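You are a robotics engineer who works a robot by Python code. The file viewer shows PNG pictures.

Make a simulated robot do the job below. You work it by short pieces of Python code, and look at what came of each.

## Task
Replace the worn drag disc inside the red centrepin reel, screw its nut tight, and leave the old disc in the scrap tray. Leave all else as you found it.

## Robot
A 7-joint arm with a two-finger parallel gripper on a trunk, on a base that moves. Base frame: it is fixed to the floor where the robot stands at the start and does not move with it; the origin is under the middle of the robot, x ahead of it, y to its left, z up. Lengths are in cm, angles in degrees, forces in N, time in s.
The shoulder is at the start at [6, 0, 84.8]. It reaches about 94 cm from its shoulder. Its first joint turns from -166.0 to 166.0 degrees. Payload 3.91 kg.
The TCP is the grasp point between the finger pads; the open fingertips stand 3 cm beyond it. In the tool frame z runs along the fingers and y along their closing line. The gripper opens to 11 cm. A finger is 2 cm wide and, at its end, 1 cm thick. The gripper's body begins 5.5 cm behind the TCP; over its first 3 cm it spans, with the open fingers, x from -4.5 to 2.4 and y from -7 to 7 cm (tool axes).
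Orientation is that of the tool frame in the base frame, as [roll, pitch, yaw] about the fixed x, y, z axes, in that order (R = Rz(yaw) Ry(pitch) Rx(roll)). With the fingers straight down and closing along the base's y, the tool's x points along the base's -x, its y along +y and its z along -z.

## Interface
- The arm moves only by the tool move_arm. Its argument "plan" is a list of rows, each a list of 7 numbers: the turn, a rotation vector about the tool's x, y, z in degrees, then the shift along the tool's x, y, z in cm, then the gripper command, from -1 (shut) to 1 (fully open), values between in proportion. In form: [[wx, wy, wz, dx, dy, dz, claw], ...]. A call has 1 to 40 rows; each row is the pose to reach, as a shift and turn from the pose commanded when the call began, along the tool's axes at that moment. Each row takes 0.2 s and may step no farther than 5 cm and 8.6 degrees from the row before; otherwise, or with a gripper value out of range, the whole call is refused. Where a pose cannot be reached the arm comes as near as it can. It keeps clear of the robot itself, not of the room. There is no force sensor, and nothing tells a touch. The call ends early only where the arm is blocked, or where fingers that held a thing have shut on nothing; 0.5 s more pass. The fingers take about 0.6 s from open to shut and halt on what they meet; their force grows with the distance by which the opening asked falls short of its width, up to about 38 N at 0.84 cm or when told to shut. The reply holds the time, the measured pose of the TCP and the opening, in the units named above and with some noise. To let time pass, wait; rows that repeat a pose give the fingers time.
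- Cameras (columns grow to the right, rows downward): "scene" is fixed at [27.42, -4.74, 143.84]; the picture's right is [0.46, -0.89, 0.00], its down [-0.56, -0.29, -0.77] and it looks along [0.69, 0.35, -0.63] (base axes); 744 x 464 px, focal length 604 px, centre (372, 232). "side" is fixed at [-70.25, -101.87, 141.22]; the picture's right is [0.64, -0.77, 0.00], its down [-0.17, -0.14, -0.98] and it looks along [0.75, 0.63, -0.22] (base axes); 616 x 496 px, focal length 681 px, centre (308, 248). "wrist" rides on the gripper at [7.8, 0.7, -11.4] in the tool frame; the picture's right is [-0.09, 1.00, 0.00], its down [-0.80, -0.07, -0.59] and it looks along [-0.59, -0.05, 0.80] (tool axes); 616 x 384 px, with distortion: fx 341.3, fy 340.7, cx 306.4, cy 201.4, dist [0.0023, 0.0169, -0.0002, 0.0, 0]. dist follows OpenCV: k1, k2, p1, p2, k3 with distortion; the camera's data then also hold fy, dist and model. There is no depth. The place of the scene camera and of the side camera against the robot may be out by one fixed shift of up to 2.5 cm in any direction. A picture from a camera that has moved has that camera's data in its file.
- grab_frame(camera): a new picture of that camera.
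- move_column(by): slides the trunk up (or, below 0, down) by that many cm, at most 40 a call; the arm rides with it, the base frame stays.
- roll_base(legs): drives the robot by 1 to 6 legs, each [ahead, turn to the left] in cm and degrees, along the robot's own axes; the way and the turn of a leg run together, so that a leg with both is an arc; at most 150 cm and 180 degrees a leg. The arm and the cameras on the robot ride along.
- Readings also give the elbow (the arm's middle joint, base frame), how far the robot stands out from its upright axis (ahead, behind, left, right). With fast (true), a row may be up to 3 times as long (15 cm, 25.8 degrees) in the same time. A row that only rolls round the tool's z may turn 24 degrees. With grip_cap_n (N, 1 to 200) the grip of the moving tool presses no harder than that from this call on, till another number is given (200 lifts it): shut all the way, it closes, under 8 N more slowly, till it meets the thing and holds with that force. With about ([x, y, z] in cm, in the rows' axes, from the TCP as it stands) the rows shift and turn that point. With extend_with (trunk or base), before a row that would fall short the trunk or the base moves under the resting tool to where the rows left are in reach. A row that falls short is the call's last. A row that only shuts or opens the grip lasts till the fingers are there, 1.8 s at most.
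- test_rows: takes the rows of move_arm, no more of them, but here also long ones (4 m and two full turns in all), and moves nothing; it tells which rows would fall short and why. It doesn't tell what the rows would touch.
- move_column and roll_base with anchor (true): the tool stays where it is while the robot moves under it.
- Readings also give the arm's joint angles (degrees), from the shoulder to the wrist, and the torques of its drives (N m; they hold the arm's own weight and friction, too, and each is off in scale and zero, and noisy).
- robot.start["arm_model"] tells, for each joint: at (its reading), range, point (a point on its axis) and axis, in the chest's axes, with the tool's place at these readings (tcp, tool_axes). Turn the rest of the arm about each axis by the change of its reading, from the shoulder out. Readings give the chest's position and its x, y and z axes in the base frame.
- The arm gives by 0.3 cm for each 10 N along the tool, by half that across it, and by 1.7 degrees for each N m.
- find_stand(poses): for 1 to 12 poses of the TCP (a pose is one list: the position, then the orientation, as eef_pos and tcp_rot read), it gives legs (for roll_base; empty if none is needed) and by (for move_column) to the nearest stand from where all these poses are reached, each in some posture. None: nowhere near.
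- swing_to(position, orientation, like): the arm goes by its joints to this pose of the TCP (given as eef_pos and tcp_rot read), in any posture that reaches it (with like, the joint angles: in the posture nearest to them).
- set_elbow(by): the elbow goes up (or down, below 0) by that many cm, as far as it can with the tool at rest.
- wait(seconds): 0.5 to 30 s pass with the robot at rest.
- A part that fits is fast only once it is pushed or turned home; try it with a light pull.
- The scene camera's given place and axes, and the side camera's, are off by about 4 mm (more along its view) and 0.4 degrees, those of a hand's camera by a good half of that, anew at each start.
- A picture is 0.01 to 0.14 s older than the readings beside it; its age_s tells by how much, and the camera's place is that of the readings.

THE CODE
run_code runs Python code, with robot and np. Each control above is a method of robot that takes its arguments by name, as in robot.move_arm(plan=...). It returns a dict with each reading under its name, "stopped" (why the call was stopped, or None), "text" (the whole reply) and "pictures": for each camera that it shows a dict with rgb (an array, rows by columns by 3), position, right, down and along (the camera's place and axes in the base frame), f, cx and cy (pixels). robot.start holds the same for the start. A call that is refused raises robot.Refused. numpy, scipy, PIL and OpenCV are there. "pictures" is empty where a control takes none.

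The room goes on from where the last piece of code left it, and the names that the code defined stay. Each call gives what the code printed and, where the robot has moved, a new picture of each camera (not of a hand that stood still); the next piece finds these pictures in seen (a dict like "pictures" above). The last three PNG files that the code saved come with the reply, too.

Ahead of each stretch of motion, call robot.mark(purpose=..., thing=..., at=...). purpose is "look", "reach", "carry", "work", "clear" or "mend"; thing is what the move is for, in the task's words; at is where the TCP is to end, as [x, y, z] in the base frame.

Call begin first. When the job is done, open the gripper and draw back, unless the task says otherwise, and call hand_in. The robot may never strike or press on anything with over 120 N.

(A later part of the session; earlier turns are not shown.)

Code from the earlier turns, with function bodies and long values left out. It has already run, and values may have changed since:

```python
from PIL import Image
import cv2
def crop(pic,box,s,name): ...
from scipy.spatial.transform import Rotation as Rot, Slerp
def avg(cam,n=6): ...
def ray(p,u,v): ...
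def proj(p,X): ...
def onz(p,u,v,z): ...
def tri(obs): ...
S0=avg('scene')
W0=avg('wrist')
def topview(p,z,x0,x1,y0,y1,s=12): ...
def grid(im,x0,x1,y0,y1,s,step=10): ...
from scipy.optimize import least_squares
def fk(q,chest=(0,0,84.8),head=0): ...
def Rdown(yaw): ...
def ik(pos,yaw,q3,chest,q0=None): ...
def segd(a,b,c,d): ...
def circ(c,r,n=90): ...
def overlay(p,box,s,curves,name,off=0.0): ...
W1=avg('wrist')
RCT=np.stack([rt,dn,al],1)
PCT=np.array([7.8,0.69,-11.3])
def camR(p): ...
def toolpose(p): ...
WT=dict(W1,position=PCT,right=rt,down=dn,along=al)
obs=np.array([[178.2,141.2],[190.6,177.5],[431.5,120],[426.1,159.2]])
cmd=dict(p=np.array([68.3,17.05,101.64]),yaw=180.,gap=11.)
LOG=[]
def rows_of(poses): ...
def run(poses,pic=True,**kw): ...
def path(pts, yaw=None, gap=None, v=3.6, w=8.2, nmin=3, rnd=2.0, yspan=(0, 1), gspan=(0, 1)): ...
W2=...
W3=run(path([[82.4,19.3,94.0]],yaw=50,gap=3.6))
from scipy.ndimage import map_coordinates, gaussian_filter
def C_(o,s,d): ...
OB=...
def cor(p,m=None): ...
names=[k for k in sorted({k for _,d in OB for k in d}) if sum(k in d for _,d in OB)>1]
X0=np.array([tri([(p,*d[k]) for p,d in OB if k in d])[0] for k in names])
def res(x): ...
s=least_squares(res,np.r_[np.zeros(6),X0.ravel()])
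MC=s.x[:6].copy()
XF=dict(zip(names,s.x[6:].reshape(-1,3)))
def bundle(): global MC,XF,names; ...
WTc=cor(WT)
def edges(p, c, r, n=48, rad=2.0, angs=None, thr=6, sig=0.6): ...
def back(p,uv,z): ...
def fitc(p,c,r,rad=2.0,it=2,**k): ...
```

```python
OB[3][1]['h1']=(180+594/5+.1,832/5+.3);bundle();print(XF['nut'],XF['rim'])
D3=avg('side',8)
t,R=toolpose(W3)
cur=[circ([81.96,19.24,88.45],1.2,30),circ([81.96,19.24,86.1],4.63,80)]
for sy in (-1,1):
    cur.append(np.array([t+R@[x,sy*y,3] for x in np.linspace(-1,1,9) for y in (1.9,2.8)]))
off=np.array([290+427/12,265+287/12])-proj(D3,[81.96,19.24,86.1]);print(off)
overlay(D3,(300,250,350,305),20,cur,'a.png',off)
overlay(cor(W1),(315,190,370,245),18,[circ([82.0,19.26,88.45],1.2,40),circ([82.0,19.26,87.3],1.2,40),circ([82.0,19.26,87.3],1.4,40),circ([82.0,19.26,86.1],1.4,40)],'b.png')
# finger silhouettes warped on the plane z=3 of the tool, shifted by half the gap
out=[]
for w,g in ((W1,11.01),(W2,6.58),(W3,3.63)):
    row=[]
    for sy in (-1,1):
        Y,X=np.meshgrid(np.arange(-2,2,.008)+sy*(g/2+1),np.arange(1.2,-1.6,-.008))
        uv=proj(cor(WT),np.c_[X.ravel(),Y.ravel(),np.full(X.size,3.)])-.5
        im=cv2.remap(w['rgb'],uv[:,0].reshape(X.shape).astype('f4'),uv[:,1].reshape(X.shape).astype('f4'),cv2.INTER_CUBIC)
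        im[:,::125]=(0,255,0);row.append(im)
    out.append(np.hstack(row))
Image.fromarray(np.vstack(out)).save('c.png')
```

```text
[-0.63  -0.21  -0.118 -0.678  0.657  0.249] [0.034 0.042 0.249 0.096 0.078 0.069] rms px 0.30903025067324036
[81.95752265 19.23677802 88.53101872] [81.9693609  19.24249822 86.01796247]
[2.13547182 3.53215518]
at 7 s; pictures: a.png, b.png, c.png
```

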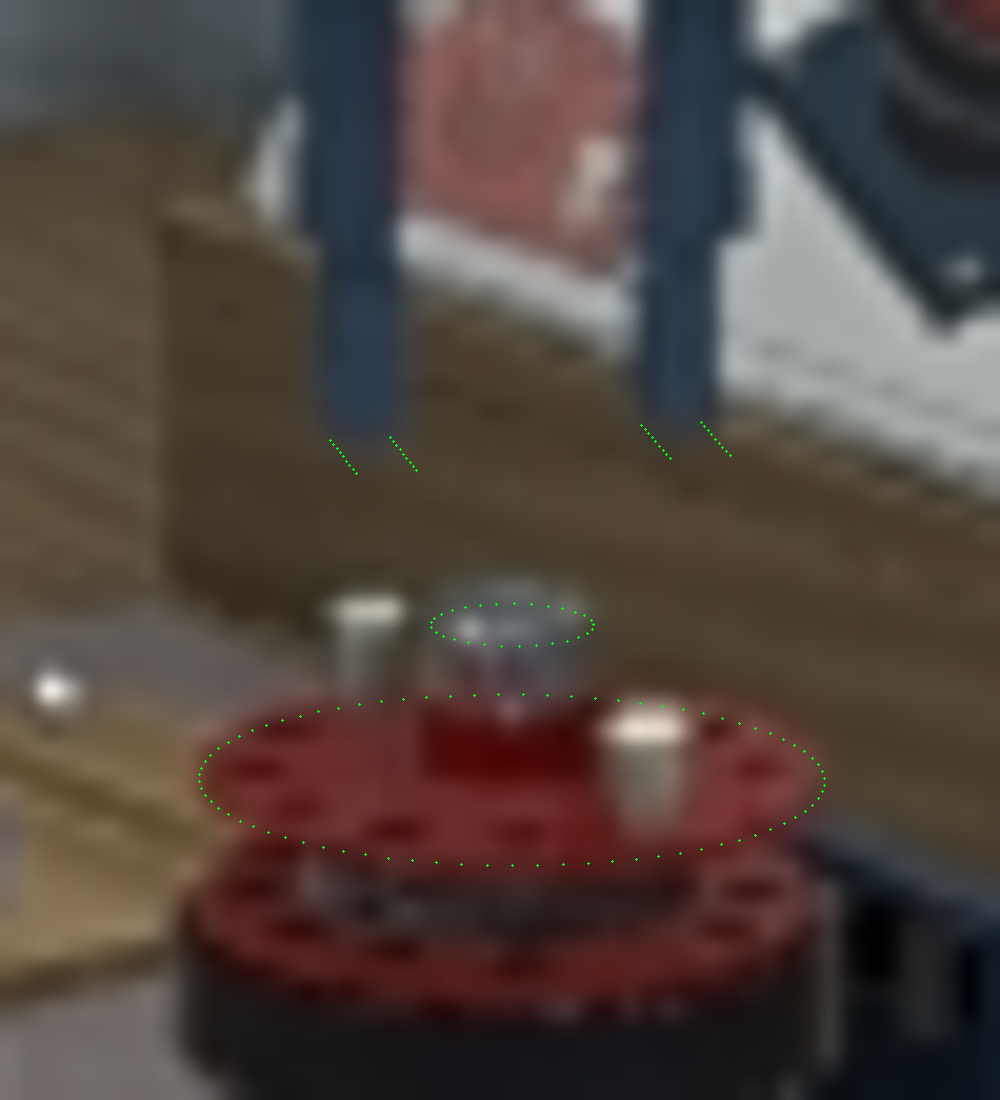

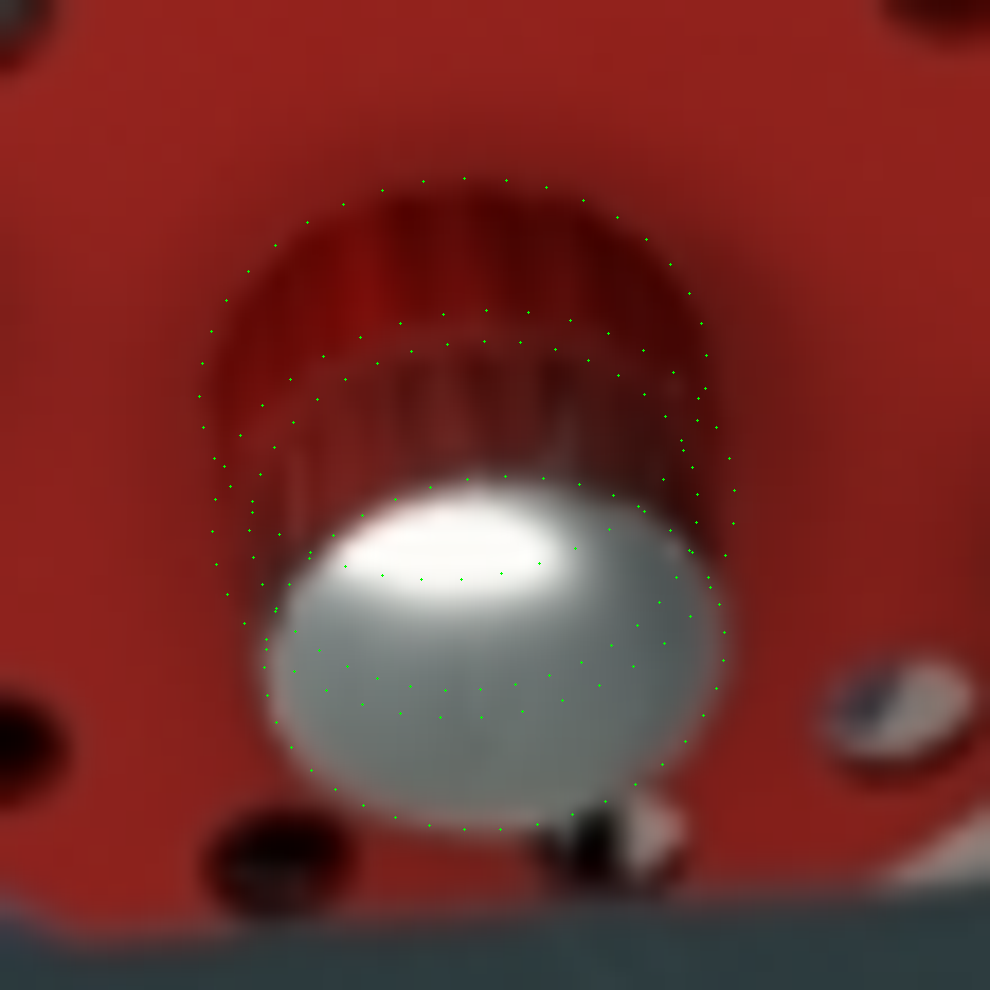

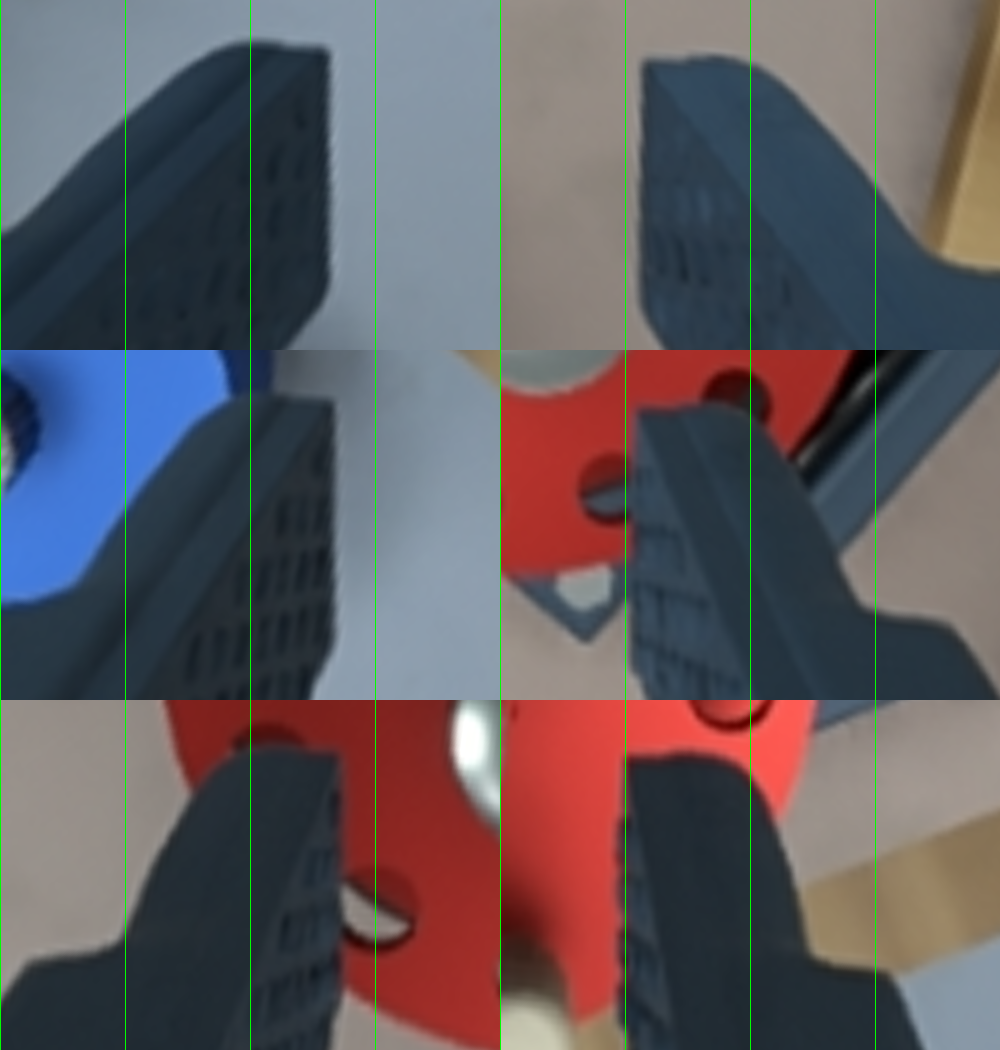

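```python
TIP=2.68
W4=run(path([[82.06,19.32,92.2],[82.06,19.32,90.22]],gap=3.2,v=1.5))
def tl(w,X): t,R=toolpose(w);return (R.T@(np.array(X)-t)).round(3)
c,r_,e,_=fitc(cor(W4),[81.96,19.24,88.5],1.2,rad=3);print(c.round(2),r_,e,tl(W4,c))
for k in ('h5','h6','h7','h8'):
    c,r_,e,_=fitc(cor(W4),XF[k],.46,rad=3);print(k,(c-XF[k]).round(2),r_,e)
crop(W4,(180,0,440,240),4.5,'a.png')
```

```text
stopped None | t 8.0 eef [81.81, 19.4, 90.19] [179.9, 0.0, 50.1] gap 3.31 
  q [-25.6, 31.1, -9.5, 73.0, 5.0, 76.2, 146.2] tau [0.66, -19.78, 0.29, -8.56, 0.13, -0.09, -0.06]
  cmd [82.06 19.32 90.22] 50.0 cam-tcp err [-0.24  0.11  0.12] rot err [-0.1  -0.04  0.11]
[81.99 19.27 88.5 ] 1.1560802447682355 0.031614084274632415 [-0.009  0.234  1.836]
h5 [-0.21  0.15  0.  ] 0.47155460445974356 0.003648326528929491
h6 [-0.21  0.13  0.  ] 0.4735701664039299 0.003848837850246839
h7 [-0.18  0.11  0.  ] 0.4761844272339671 0.003862604918046686
h8 [-0.18  0.08  0.  ] 0.4735910238260663 0.0039726385376740725
at 8 s; pictures: scene, wrist, side, a.png
```

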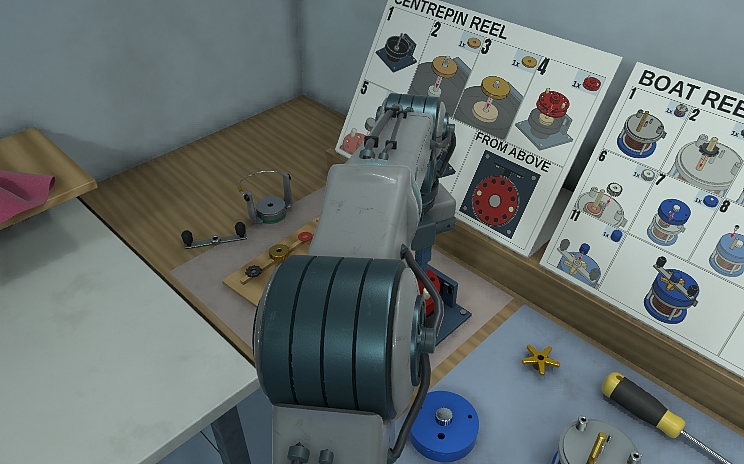

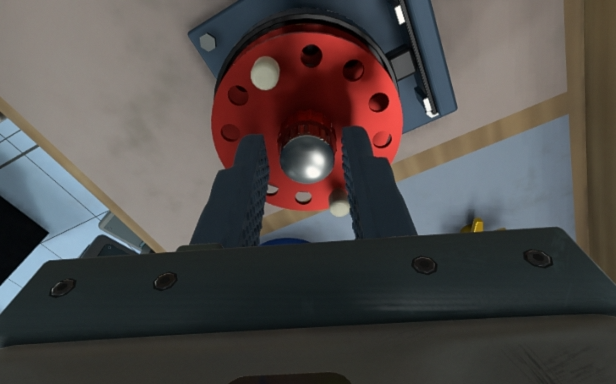

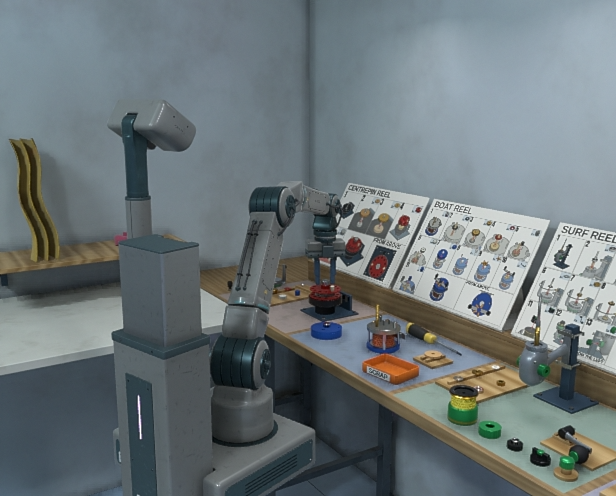

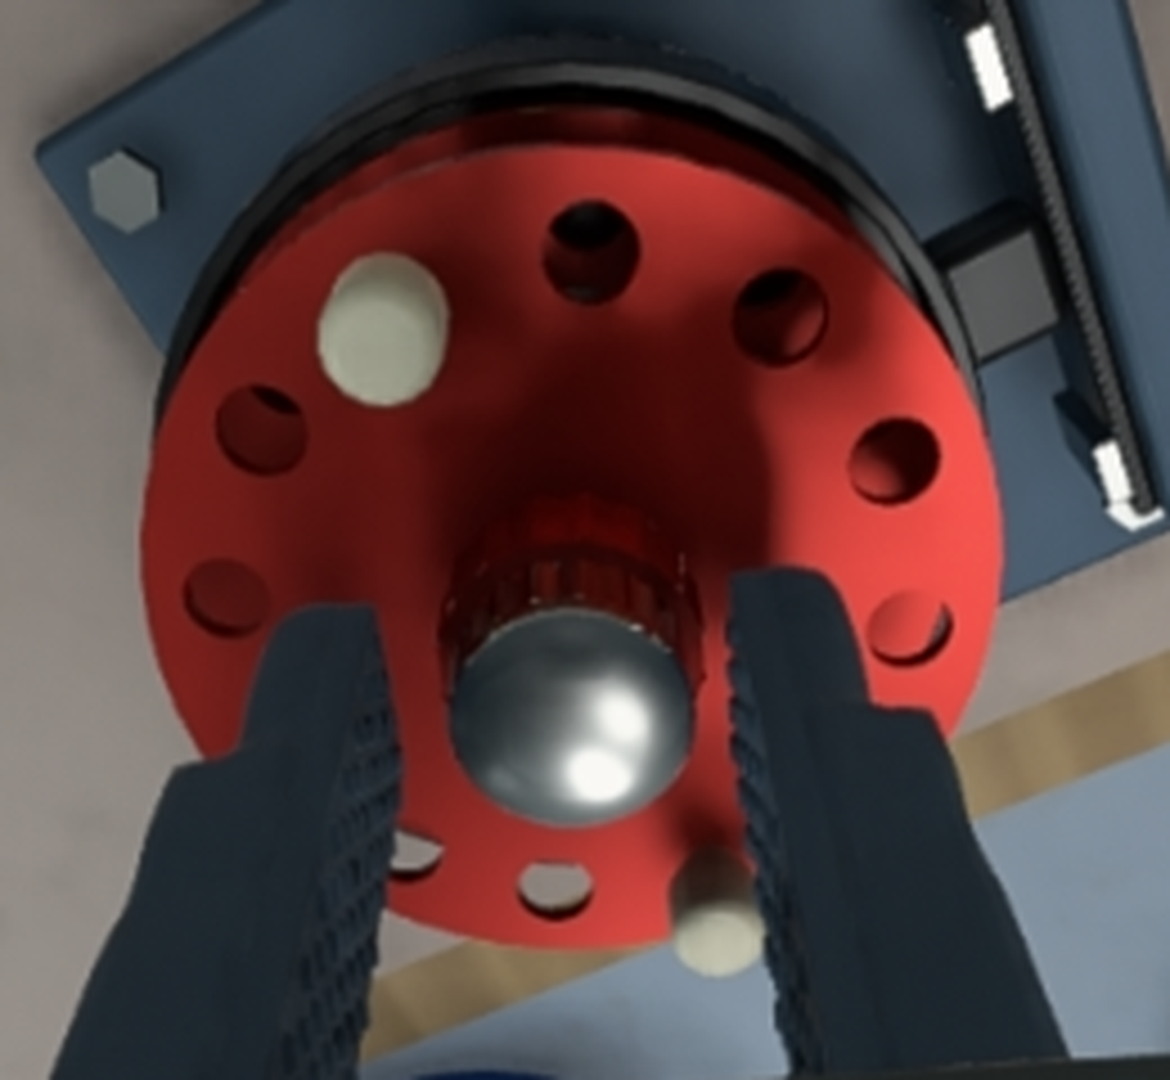

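```python
W1['cmd']=dict(p=np.array([68.3,17.05,101.64]),yaw=180.)
for c_,r_,w in LOG: w['cmd']=c_
_run0=run
def run(poses,**kw):
    w=_run0(poses,**kw)
    if w is not None: w['cmd']=dict(cmd)
    return w
def tp(p,dv=None):
    if 'cmd' in p: t,R=p['cmd']['p'],Rdown(p['cmd']['yaw'])
    else: t,R=toolpose(p)
    dv=p.get('dv') if dv is None else dv
    if dv is not None: t,R=t+dv[:3],Rot.from_rotvec(np.radians(dv[3:])).as_matrix()@R
    return t,R
def cor(p,m=None,dv=None):
    m=MC if m is None else m
    t,R=tp(p,dv);Rc=R@Rot.from_rotvec(np.radians(m[3:6])).as_matrix()@RCT
    k=1+(m[6] if len(m)>6 else 0)
    return dict(p,position=t+R@(PCT+m[:3]),right=Rc[:,0],down=Rc[:,1],along=Rc[:,2],f=341.3*k,fy=340.7*k)
def tl(w,X): t,R=tp(w);return (R.T@(np.array(X)-t)).round(3)
WT.pop('cmd',None)
d=C_((180,0),4.5,dict(kB=(383,342),kA=(717,935),nut=(571,718),B2=(124,193)))
q=cor(W4)
for k in ('h4','h5','h6','h7','h8','h9'):
    c,r_,e,_=fitc(q,XF[k],.46,rad=3);d[k]=proj(q,c);print(k,round(r_,3),round(e,3))
c,r_,e,_=fitc(q,back(q,d['nut'],88.5)[0],1.2);d['nut']=proj(q,c);print(c,r_,e)
OB=OB[1:]+[(W4,d)]
for p,d in OB: d.pop('rim',None)
def bundle(sp=.04,sr=.06):
    global MC,XF,names
    names=[k for k in sorted({k for _,d in OB for k in d}) if sum(k in d for _,d in OB)>1]
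    X0=np.array([tri([(cor(p),*d[k]) for p,d in OB if k in d])[0] for k in names]);nv=len(OB)
    def res(x):
        DV=x[7:7+6*nv].reshape(nv,6);X=dict(zip(names,x[7+6*nv:].reshape(-1,3)))
        o=[x[:2]/.3,[(x[2]+.12)/.001],x[3:6]/.3,x[6:7]/.005,DV[:,:3].ravel()/sp,DV[:,3:].ravel()/sr]
        for (p,d),dv in zip(OB,DV):
            q=cor(p,x[:7],dv);ks=[k for k in d if k in X]
            o.append(((np.atleast_2d(proj(q,[X[k] for k in ks]))-[d[k] for k in ks])/np.array([.4 if k[0]=='k' else .2 for k in ks])[:,None]).ravel())
        return np.concatenate(o)
    s=least_squares(res,np.r_[np.zeros(7+6*nv),X0.ravel()]);MC=s.x[:7].copy()
    print(MC.round(3),np.sqrt(np.diag(np.linalg.inv(s.jac.T@s.jac)))[:7].round(3),'rms',np.sqrt(np.mean(s.fun[7+6*nv:]**2)).round(2))
    for (p,d),dv in zip(OB,s.x[7:7+6*nv].reshape(nv,6)): p['dv']=dv;print(round(p['cmd']['yaw']),dv.round(3))
    XF=dict(zip(names,s.x[7+6*nv:].reshape(-1,3)))
bundle()
for k in names: print(k,XF[k].round(2))
print('nut in tool',tl(W4,XF['nut']))
for u,v in list(obs)+[(180+397/5,675/5),(180+829/5,638/5)]: print(onz(cor(WT),u,v,TIP).round(2))
```

```text
h4 0.469 0.003
h5 0.468 0.004
h6 0.47 0.004
h7 0.473 0.004
h8 0.47 0.004
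h9 0.474 0.003
[82.01059751 19.28039783 88.5       ] 1.2078641851007996 0.005224595931878406
[-0.391 -0.046 -0.12  -0.266 -0.099  0.033  0.   ] [0.103 0.079 0.001 0.095 0.134 0.261 0.004] rms 0.56
180 [ 0.007 -0.005  0.001  0.006 -0.014  0.019]
112 [ 0.001  0.012  0.014  0.009  0.02  -0.021]
50 [ 0.01  -0.017  0.006  0.008 -0.026 -0.018]
50 [-0.018  0.01  -0.021 -0.023  0.013  0.019]
B1 [76.75 15.6  79.38]
B2 [79.95 25.49 79.4 ]
b1 [65.93  7.1  80.51]
b2 [68.44 11.   80.53]
h1 [79.38 16.84 86.35]
h2 [78.52 18.55 86.31]
h3 [78.61 20.46 86.33]
h4 [79.66 22.07 86.31]
h5 [81.37 22.95 86.31]
h6 [84.89 21.79 86.25]
h7 [85.77 20.09 86.34]
h8 [85.67 18.18 86.34]
h9 [84.63 16.57 86.32]
kA [80.97 15.79 87.76]
kB [83.29 22.83 87.7 ]
nut [82.15 19.32 88.69]
nut in tool [0.068 0.09  1.512]
[ 0.93 -5.7   2.68]
[-1.02 -5.7   2.68]
[0.92 5.62 2.68]
[-1.04  5.62  2.68]
[ 0.9  -1.99  2.68]
[0.91 1.88 2.68]
at 8 s; pictures: none, as the robot has not moved
```

```python
TIP=2.5;AX=np.array([82.15,19.32])
def at(z,xy=None): xy=AX if xy is None else xy; return np.array([xy[0],xy[1],z])
def roll(yaw,w=23,**k): return path([cmd['p']],yaw=yaw,w=w,**k)
robot.mark(purpose='work',thing='nut of the red centrepin reel',at=at(90.25).tolist())
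W5=run([(at(90.25),50,2.9),(at(90.25),50,0)])
W6=run(roll(95,w=10))
def strip(ws,box,s,name):
    Image.fromarray(np.hstack([np.array(Image.fromarray(w['rgb']).crop(box).resize((int((box[2]-box[0])*s),int((box[3]-box[1])*s)),Image.LANCZOS)) for w in ws])).save(name)
strip([W5,W6],(200,10,420,230),3.5,'a.png')
```

```text
stopped None | t 9.0 eef [81.97, 19.44, 90.28] [179.9, 0.0, 50.1] gap 2.21 
  q [-25.6, 31.2, -9.5, 72.8, 4.9, 76.3, 146.2] tau [0.12, -19.41, 0.59, -8.55, 0.26, 0.07, -0.05]
  cmd [82.15 19.32 90.25] 50.0 cam-tcp err [-0.17 -0.03  0.06] rot err [-0.13 -0.18  0.1 ]
stopped None | t 10.7 eef [82.0, 19.43, 90.29] [179.8, 0.1, 95.0] gap 2.21 
  q [-20.2, 31.0, -1.0, 72.8, 0.5, 76.2, 104.2] tau [0.86, -19.04, 1.3, -9.0, 0.12, 0.18, -0.11]
  cmd [82.15 19.32 90.25] 95.0 cam-tcp err [-0.2  -0.05  0.01] rot err [-0.05 -0.09  0.03]
at 11 s; pictures: scene, wrist, side, a.png
```

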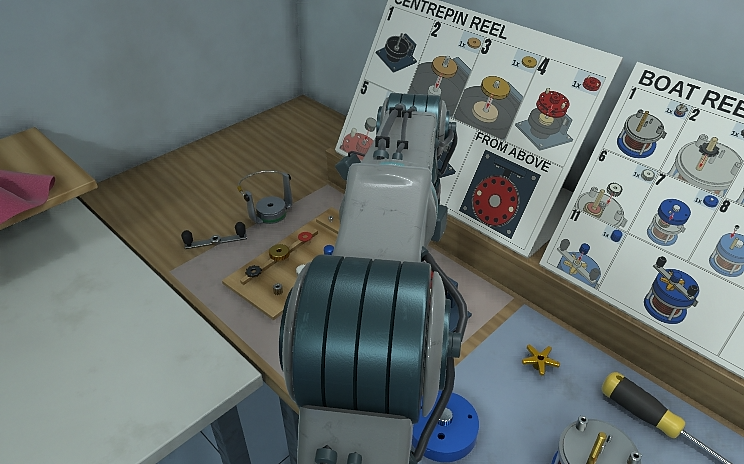

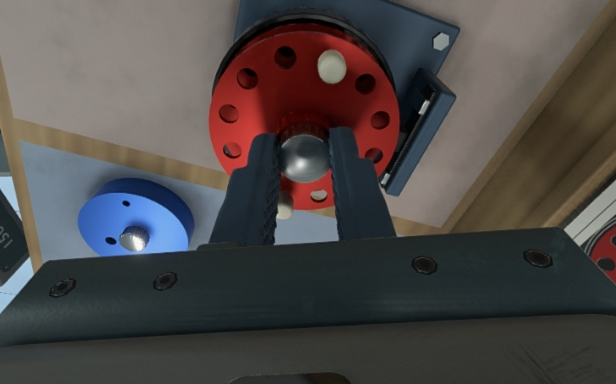

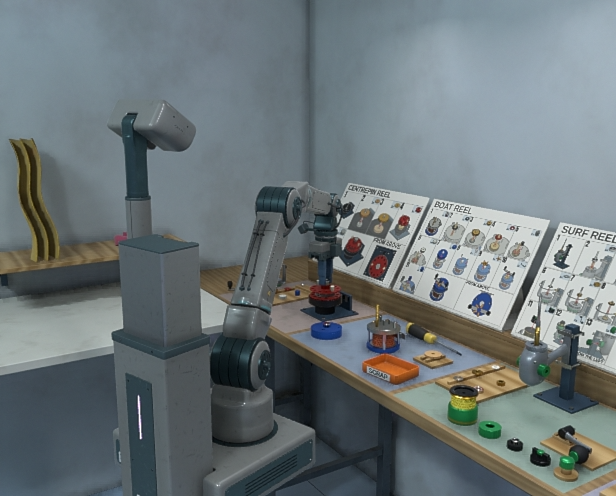

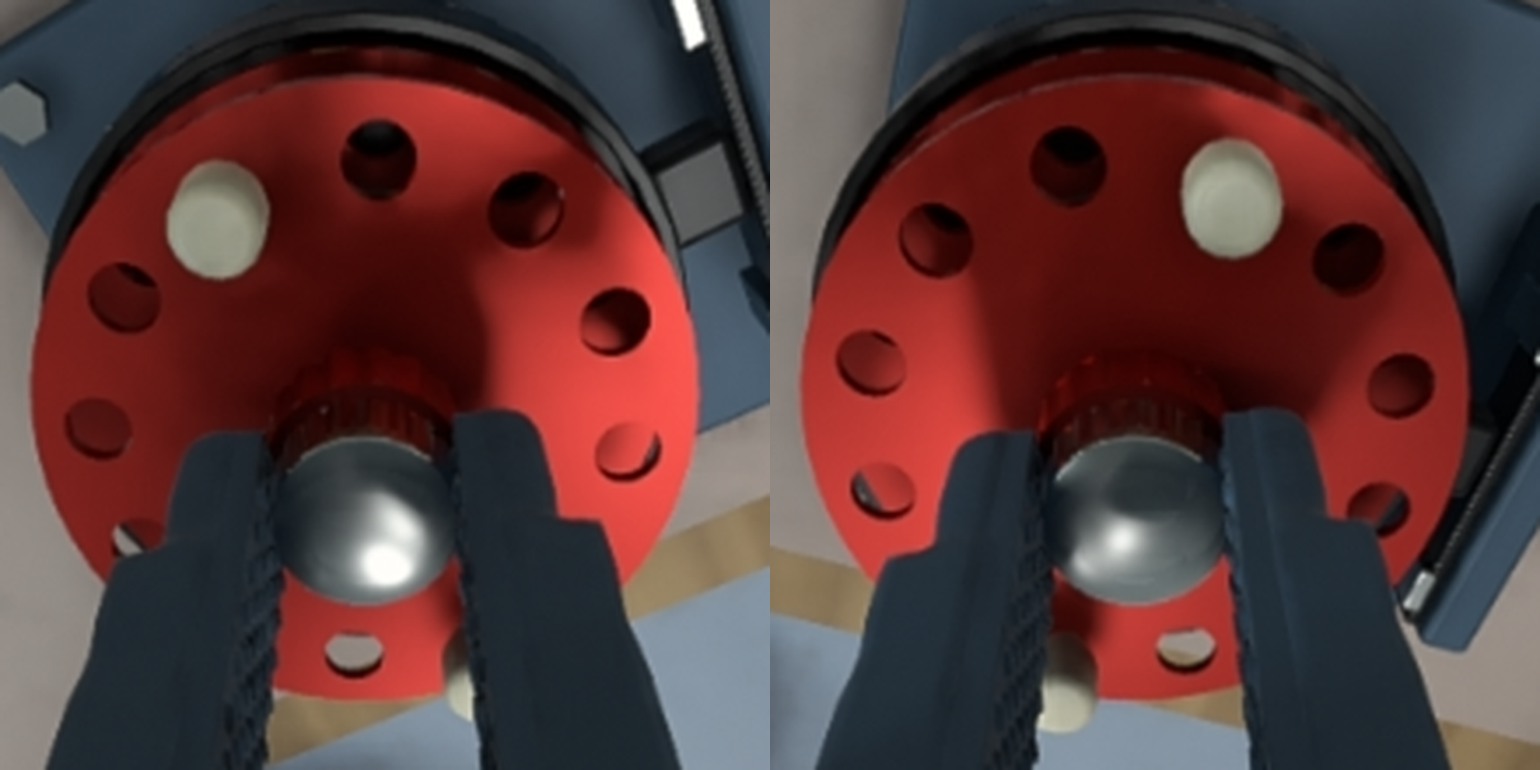

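```python
W7=run(roll(358))
def holes(w,ks=None):
    q=cor(w);d={}
    for k in [k for k in XF if k[0]=='h']:
        try:
            c,r_,e,E=fitc(q,XF[k],.465,rad=3)
            if e<.008 and abs(r_-.467)<.012 and len(E)>40: d[k]=proj(q,c);print(k,(c-XF[k])[:2].round(3),end='; ')
        except Exception as ex: pass
    print();return d
def nut_tool(w,z=1.56):
    q=dict(cor(WT),rgb=w['rgb']);c,r_,e,E=fitc(q,[0,0,z],1.2,rad=3,angs=np.r_[np.arange(-45,46,5),np.arange(130,231,5)]);return c.round(3),round(r_,3),round(e,3)
for w in (W5,W6,W7): holes(w);print(nut_tool(w))
strip([W6,W7],(200,10,420,230),3.5,'a.png')
```

```text
stopped None | t 13.9 eef [81.79, 19.29, 90.32] [179.8, 0.1, -2.1] gap 2.21 
  q [10.6, 40.3, 53.9, 72.4, -31.8, 82.5, -137.5] tau [2.04, -17.39, 4.56, -7.31, -0.2, -0.18, -0.14]
  cmd [82.15 19.32 90.25] 358.0 cam-tcp err [-0.3   0.11  0.11] rot err [-0.08  0.25 -0.1 ]
h4 [0.021 0.081]; h5 [0.025 0.083]; h6 [0.017 0.086]; h7 [0.024 0.087]; h8 [0.025 0.083]; h9 [0.027 0.087]; 
(array([ 0.082, -0.032,  1.56 ]), np.float64(1.203), np.float64(0.006))
h2 [-0.036  0.06 ]; h3 [-0.031  0.069]; h4 [-0.054  0.065]; h5 [-0.055  0.074]; h6 [-0.035  0.07 ]; h7 [-0.054  0.094]; 
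(array([ 0.079, -0.03 ,  1.56 ]), np.float64(1.205), np.float64(0.005))
h6 [0.083 0.059]; h7 [0.106 0.044]; h8 [0.121 0.044]; h9 [0.124 0.054]; 
(array([ 0.091, -0.048,  1.56 ]), np.float64(1.194), np.float64(0.01))
at 14 s; pictures: scene, wrist, side, a.png
```

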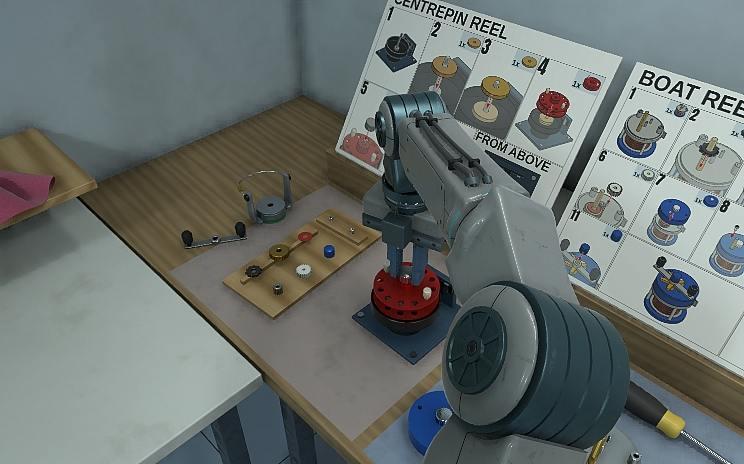

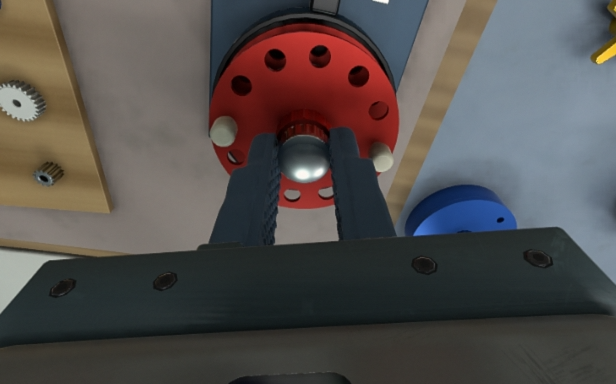

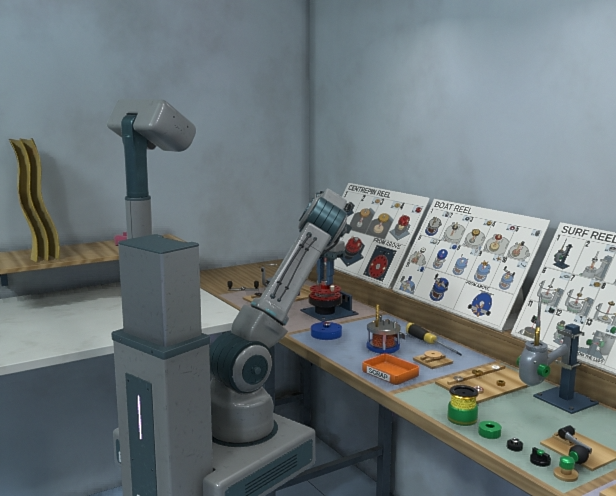

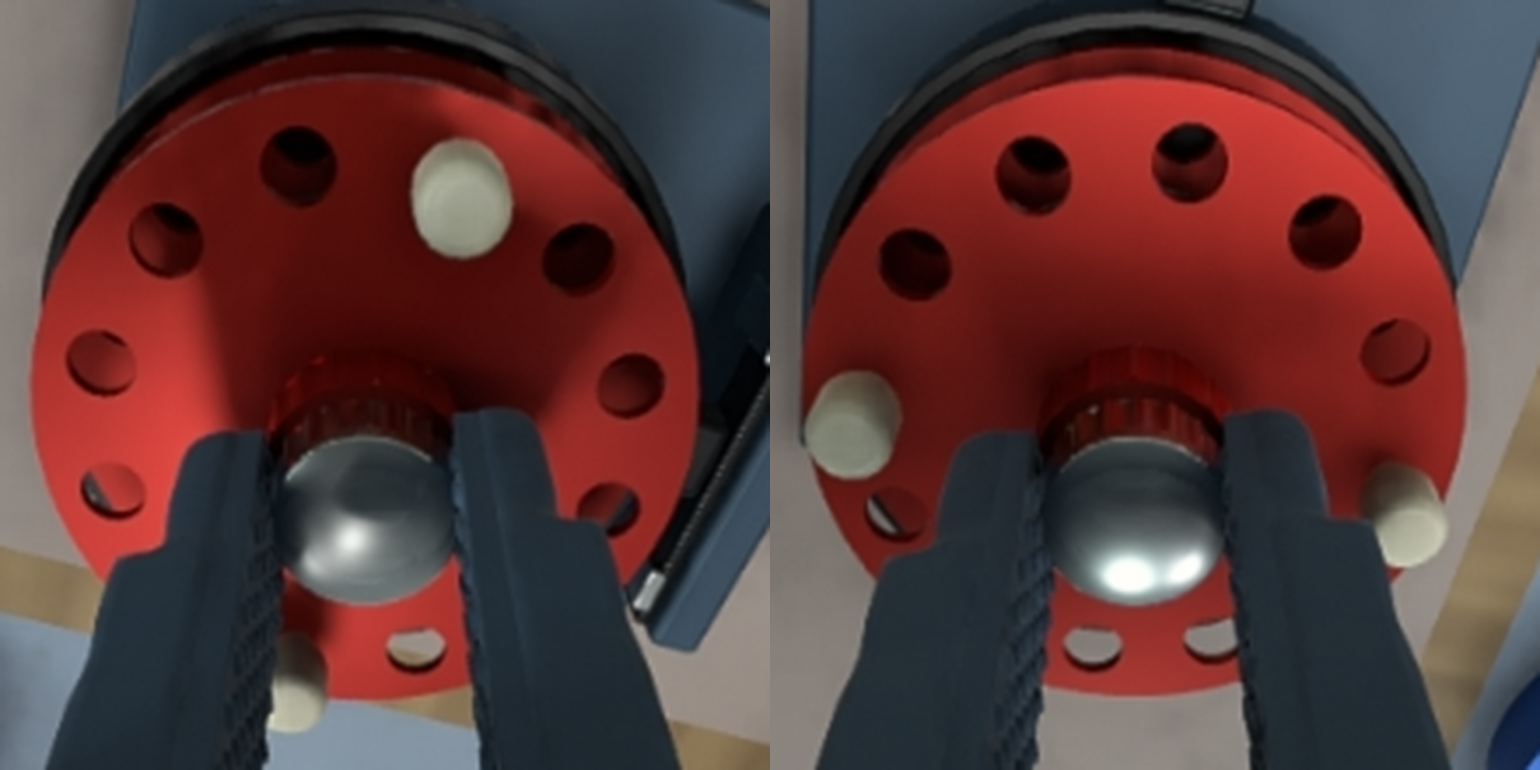

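```python
H=np.array([XF['h%d'%i] for i in range(1,10)])
s=least_squares(lambda x:np.linalg.norm(H[:,:2]-x[:2],axis=1)-x[2],[82,19,3.7]);print(s.x,np.degrees(np.arctan2(H[:,1]-s.x[1],H[:,0]-s.x[0])).round(1))
HR=3.70;HA=np.array([-138,-168,162,132,102,42,12,-18,-48,-78.]);ZS=86.32
def spool(q,c0,a0=0,rad=3,verbose=False):
    # fit the spool's top face (centre, turn) from its holes, in the frame of picture q
    obs_=[];aa=[]
    for a in HA+a0:
        h=np.array(c0)+HR*np.array([np.cos(np.radians(a)),np.sin(np.radians(a)),0])
        try:
            c,r_,e,E=fitc(q,h,.467,rad=rad)
            if e<.009 and abs(r_-.467)<.02 and len(E)>40: obs_.append(proj(q,c));aa.append(a)
        except Exception: pass
    aa=np.array(aa)
    f=lambda x:(proj(q,x[:3]+HR*np.c_[np.cos(np.radians(aa+x[3])),np.sin(np.radians(aa+x[3])),0*aa])-obs_).ravel()
    s=least_squares(f,np.r_[c0,0],loss='soft_l1',f_scale=.15);s.x[3]+=a0
    return s.x.round(3),len(aa),np.sqrt(np.mean(s.fun**2)).round(2)
for w in (W2,W3,W4,W5,W6,W7): print(w['cmd']['yaw'],spool(cor(w,dv=np.zeros(6)),at(ZS)))
S7=avg('scene');strip([S0,S7],(370,245,445,310),10,'a.png')
```

```text
[82.13948324 19.3187581   3.70765189] [-138.1 -168.   162.   132.   102.    41.9   12.   -17.8  -47.9]
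112.0 (array([8.2127e+01, 1.9326e+01, 8.6386e+01, 7.7000e-02]), 9, np.float64(0.07))
50.0 (array([ 8.2137e+01,  1.9349e+01,  8.6341e+01, -4.0000e-03]), 6, np.float64(0.07))
50.0 (array([ 8.2172e+01,  1.9324e+01,  8.6377e+01, -4.7000e-02]), 5, np.float64(0.05))
50.0 (array([8.2178e+01, 1.9415e+01, 8.6348e+01, 2.5000e-02]), 6, np.float64(0.05))
95.0 (array([82.101, 19.408, 86.342,  0.225]), 6, np.float64(0.07))
358.0 (array([82.25 , 19.352, 86.285,  0.32 ]), 5, np.float64(0.05))
at 14 s; pictures: a.png
```

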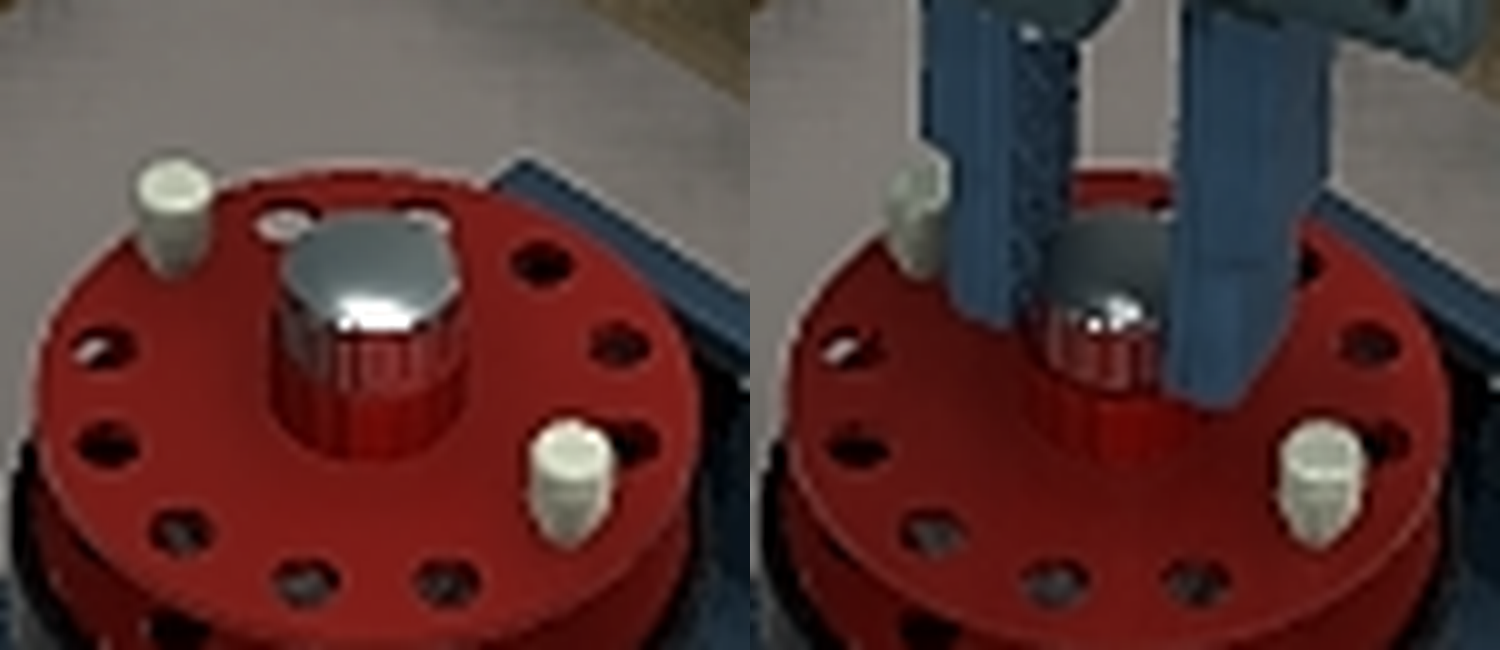

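```python
W8=run([(at(90.55),358,0)])
print(spool(cor(w:=W8),at(ZS)),nut_tool(W8))
S8=avg('scene');strip([S7,S8],(370,245,445,310),10,'a.png')
```

```text
stopped None | t 14.3 eef [81.79, 19.29, 90.32] [179.8, 0.2, -2.0] gap 2.21 
  q [10.6, 40.2, 53.9, 72.4, -31.7, 82.6, -137.6] tau [1.2, -21.3, 5.83, -9.26, -0.07, 0.08, -0.11]
  cmd [82.15 19.32 90.55] 358.0 cam-tcp err [-0.3   0.11 -0.19] rot err [-0.09  0.3  -0.02]
(array([82.251, 19.35 , 86.585,  0.228]), 5, np.float64(0.04)) (array([ 0.092, -0.05 ,  1.56 ]), np.float64(1.193), np.float64(0.009))
at 14 s; pictures: scene, wrist, side, a.png
```

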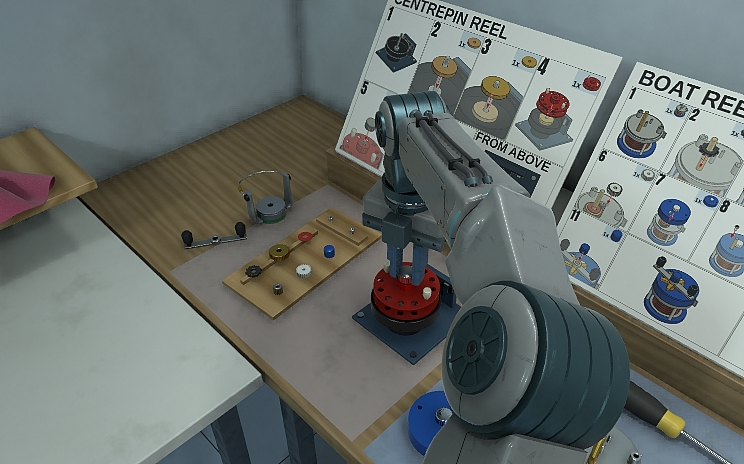

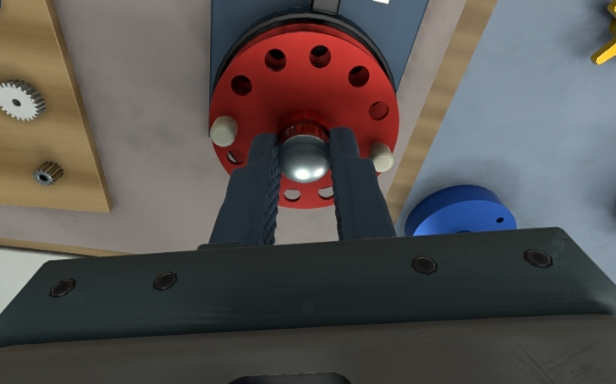

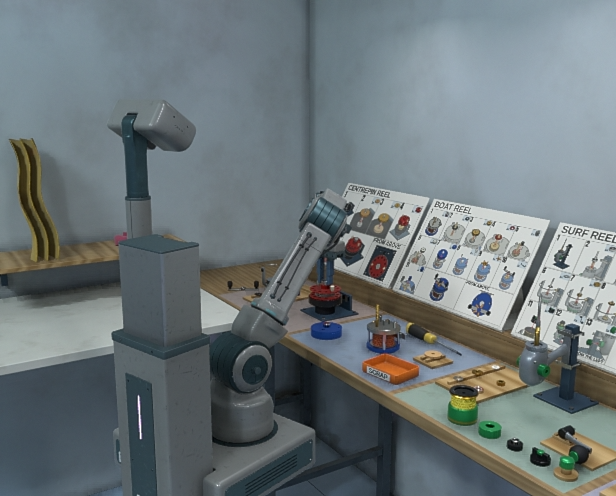

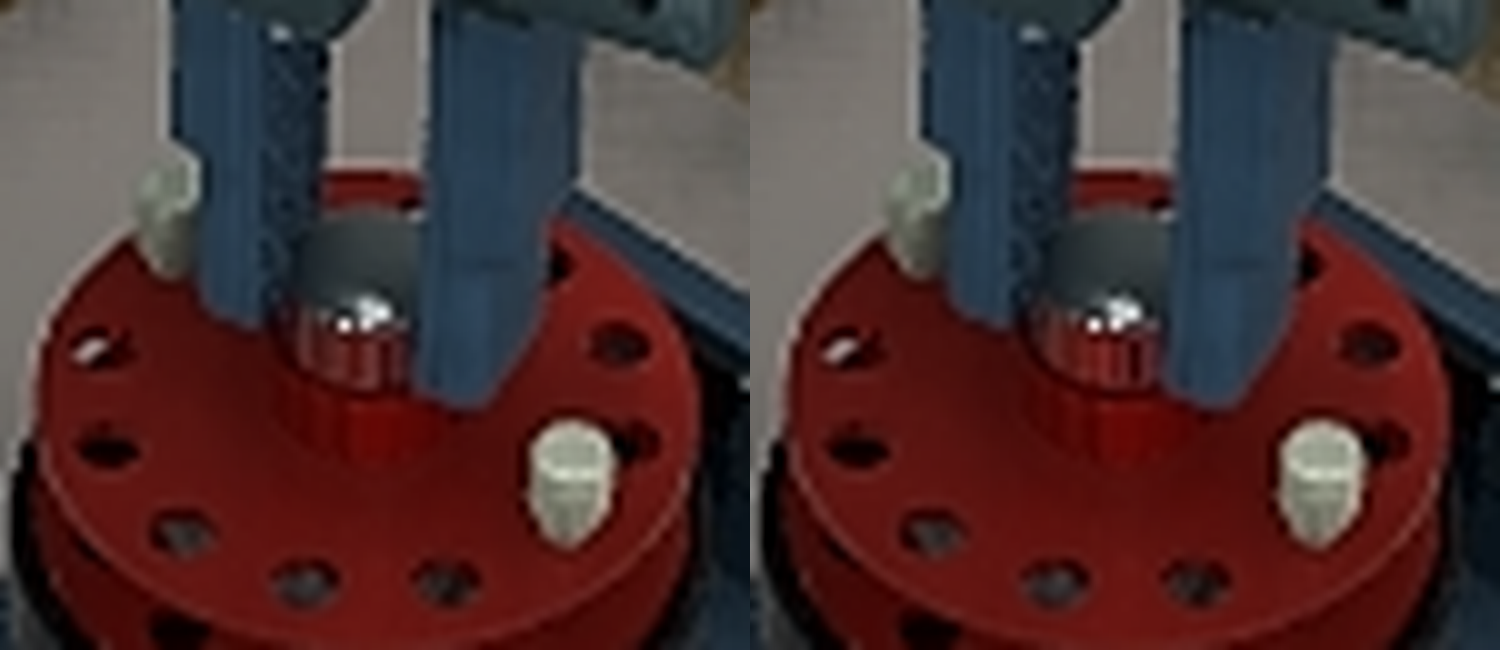

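```python
def seq(*parts):
    # chain parts (functions of the running commanded pose) into one list of poses
    keep=dict(cmd);out=[]
    for f in parts:
        ps=f();out+=ps;cmd.update(p=np.array(ps[-1][0],float),yaw=ps[-1][1],gap=ps[-1][2])
    cmd.update(keep);return out
G=lambda g:(lambda:[(cmd['p'],cmd['yaw'],g)])
Z=lambda z:(lambda:[(at(z,cmd['p']),cmd['yaw'],cmd['gap'])])
RL=lambda y,w=23:(lambda:roll(y,w=w))
PT=lambda pts,**k:(lambda:path(pts,**k))
W9=run(seq(Z(90.32),G(3.1),RL(50)))
print(spool(cor(W9),at(ZS)),nut_tool(W9))
W10=run(seq(G(0),Z(90.6),RL(358)))
print(spool(cor(W10),at(ZS)),nut_tool(W10))
S10=avg('scene');strip([S8,S10],(370,245,445,310),10,'a.png')
```

```text
stopped None | t 18.5 eef [81.83, 19.32, 90.27] [-179.8, -0.1, 49.9] gap 3.13 
  q [-25.2, 31.4, -9.0, 72.4, 5.0, 76.6, 146.4] tau [0.73, -20.0, 0.17, -8.35, 0.01, -0.07, -0.14]
  cmd [82.15 19.32 90.32] 50.0 cam-tcp err [-0.12  0.03 -0.01] rot err [ 0.18  0.09 -0.15]
(array([82.152, 19.334, 86.376,  0.193]), 6, np.float64(0.08)) (array([-0.016, -0.027,  1.56 ]), np.float64(1.211), np.float64(0.004))
stopped None | t 22.7 eef [82.0, 19.45, 90.42] [179.8, -0.1, -2.0] gap 2.2 
  q [10.7, 40.3, 54.1, 72.6, -32.1, 82.4, -137.5] tau [1.27, -21.7, 6.15, -9.57, -0.19, 0.42, -0.1]
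  cmd [82.15 19.32 90.6 ] 358.0 cam-tcp err [-0.17  0.09 -0.15] rot err [-0.35 -0.09  0.12]
(array([82.174, 19.357, 86.576,  0.335]), 5, np.float64(0.05)) (array([ 0.002, -0.041,  1.56 ]), np.float64(1.2), np.float64(0.006))
at 23 s; pictures: scene, wrist, side, a.png
```

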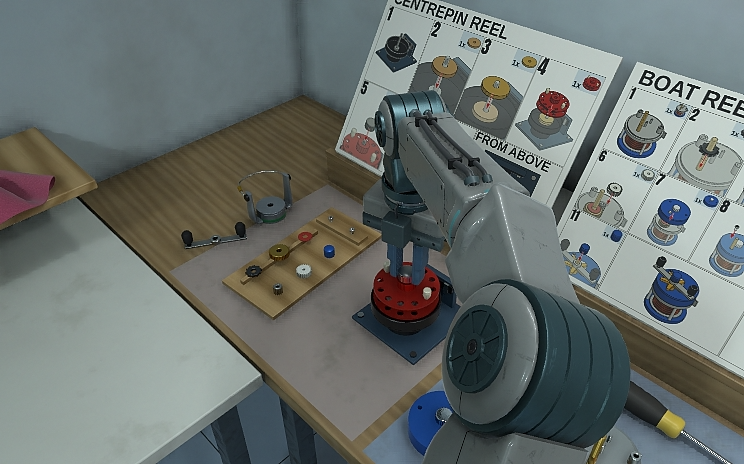

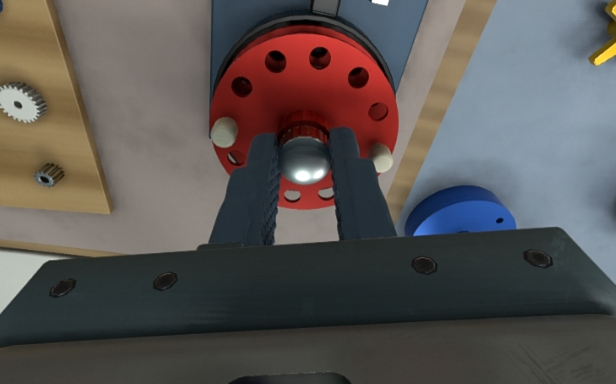

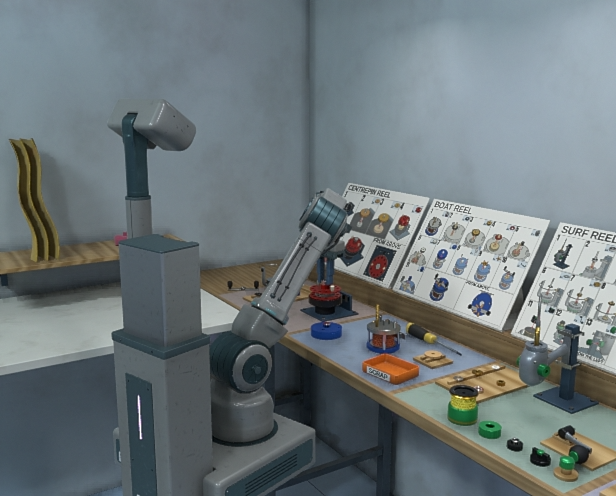

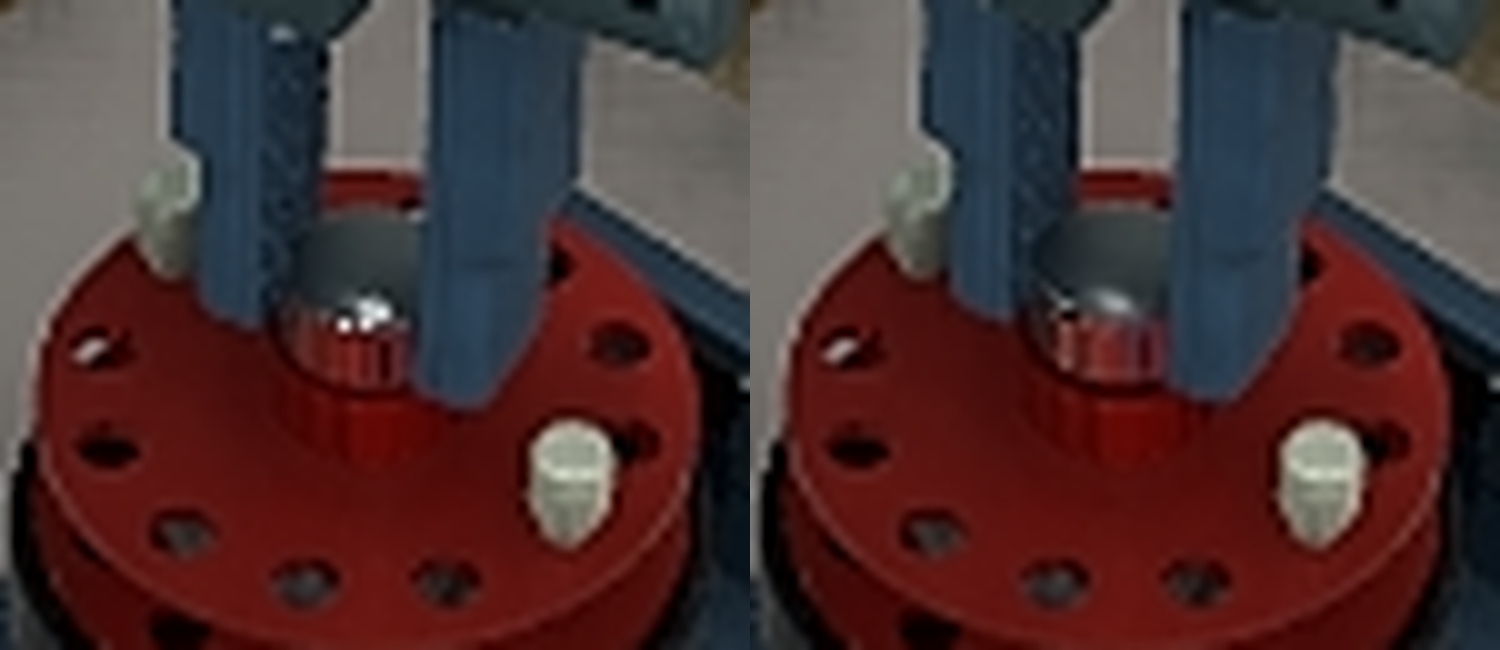

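```python
W11=run(seq(Z(90.39),G(3.1),RL(50)))
print(spool(cor(W11),at(ZS)),nut_tool(W11))
W12=run(seq(G(0),Z(90.68),RL(358)))
print(spool(cor(W12),at(ZS)),nut_tool(W12))
S12=avg('scene');strip([S10,S12],(370,245,445,310),10,'a.png')
```

```text
stopped None | t 26.9 eef [81.98, 19.43, 90.45] [-179.9, -0.3, 49.7] gap 3.14 
  q [-26.0, 31.2, -10.4, 72.4, 5.7, 76.7, 146.1] tau [0.41, -19.25, 0.0, -9.11, 0.18, -0.07, -0.07]
  cmd [82.15 19.32 90.39] 50.0 cam-tcp err [-0.16 -0.02  0.03] rot err [ 0.12 -0.1  -0.32]
(array([82.142, 19.386, 86.314,  0.332]), 5, np.float64(0.06)) (array([ 0.046, -0.047,  1.56 ]), np.float64(1.207), np.float64(0.005))
stopped None | t 31.1 eef [82.05, 19.47, 90.48] [179.9, 0.0, -2.0] gap 2.26 
  q [10.1, 39.8, 52.8, 72.2, -31.0, 82.4, -138.2] tau [1.34, -21.17, 6.41, -9.79, -0.2, -0.33, -0.12]
  cmd [82.15 19.32 90.68] 358.0 cam-tcp err [-0.08  0.07 -0.29] rot err [-0.24 -0.    0.05]
(array([82.147, 19.353, 86.546,  0.242]), 5, np.float64(0.04)) (array([-0.011, -0.045,  1.56 ]), np.float64(1.2), np.float64(0.007))
at 31 s; pictures: scene, wrist, side, a.png
```

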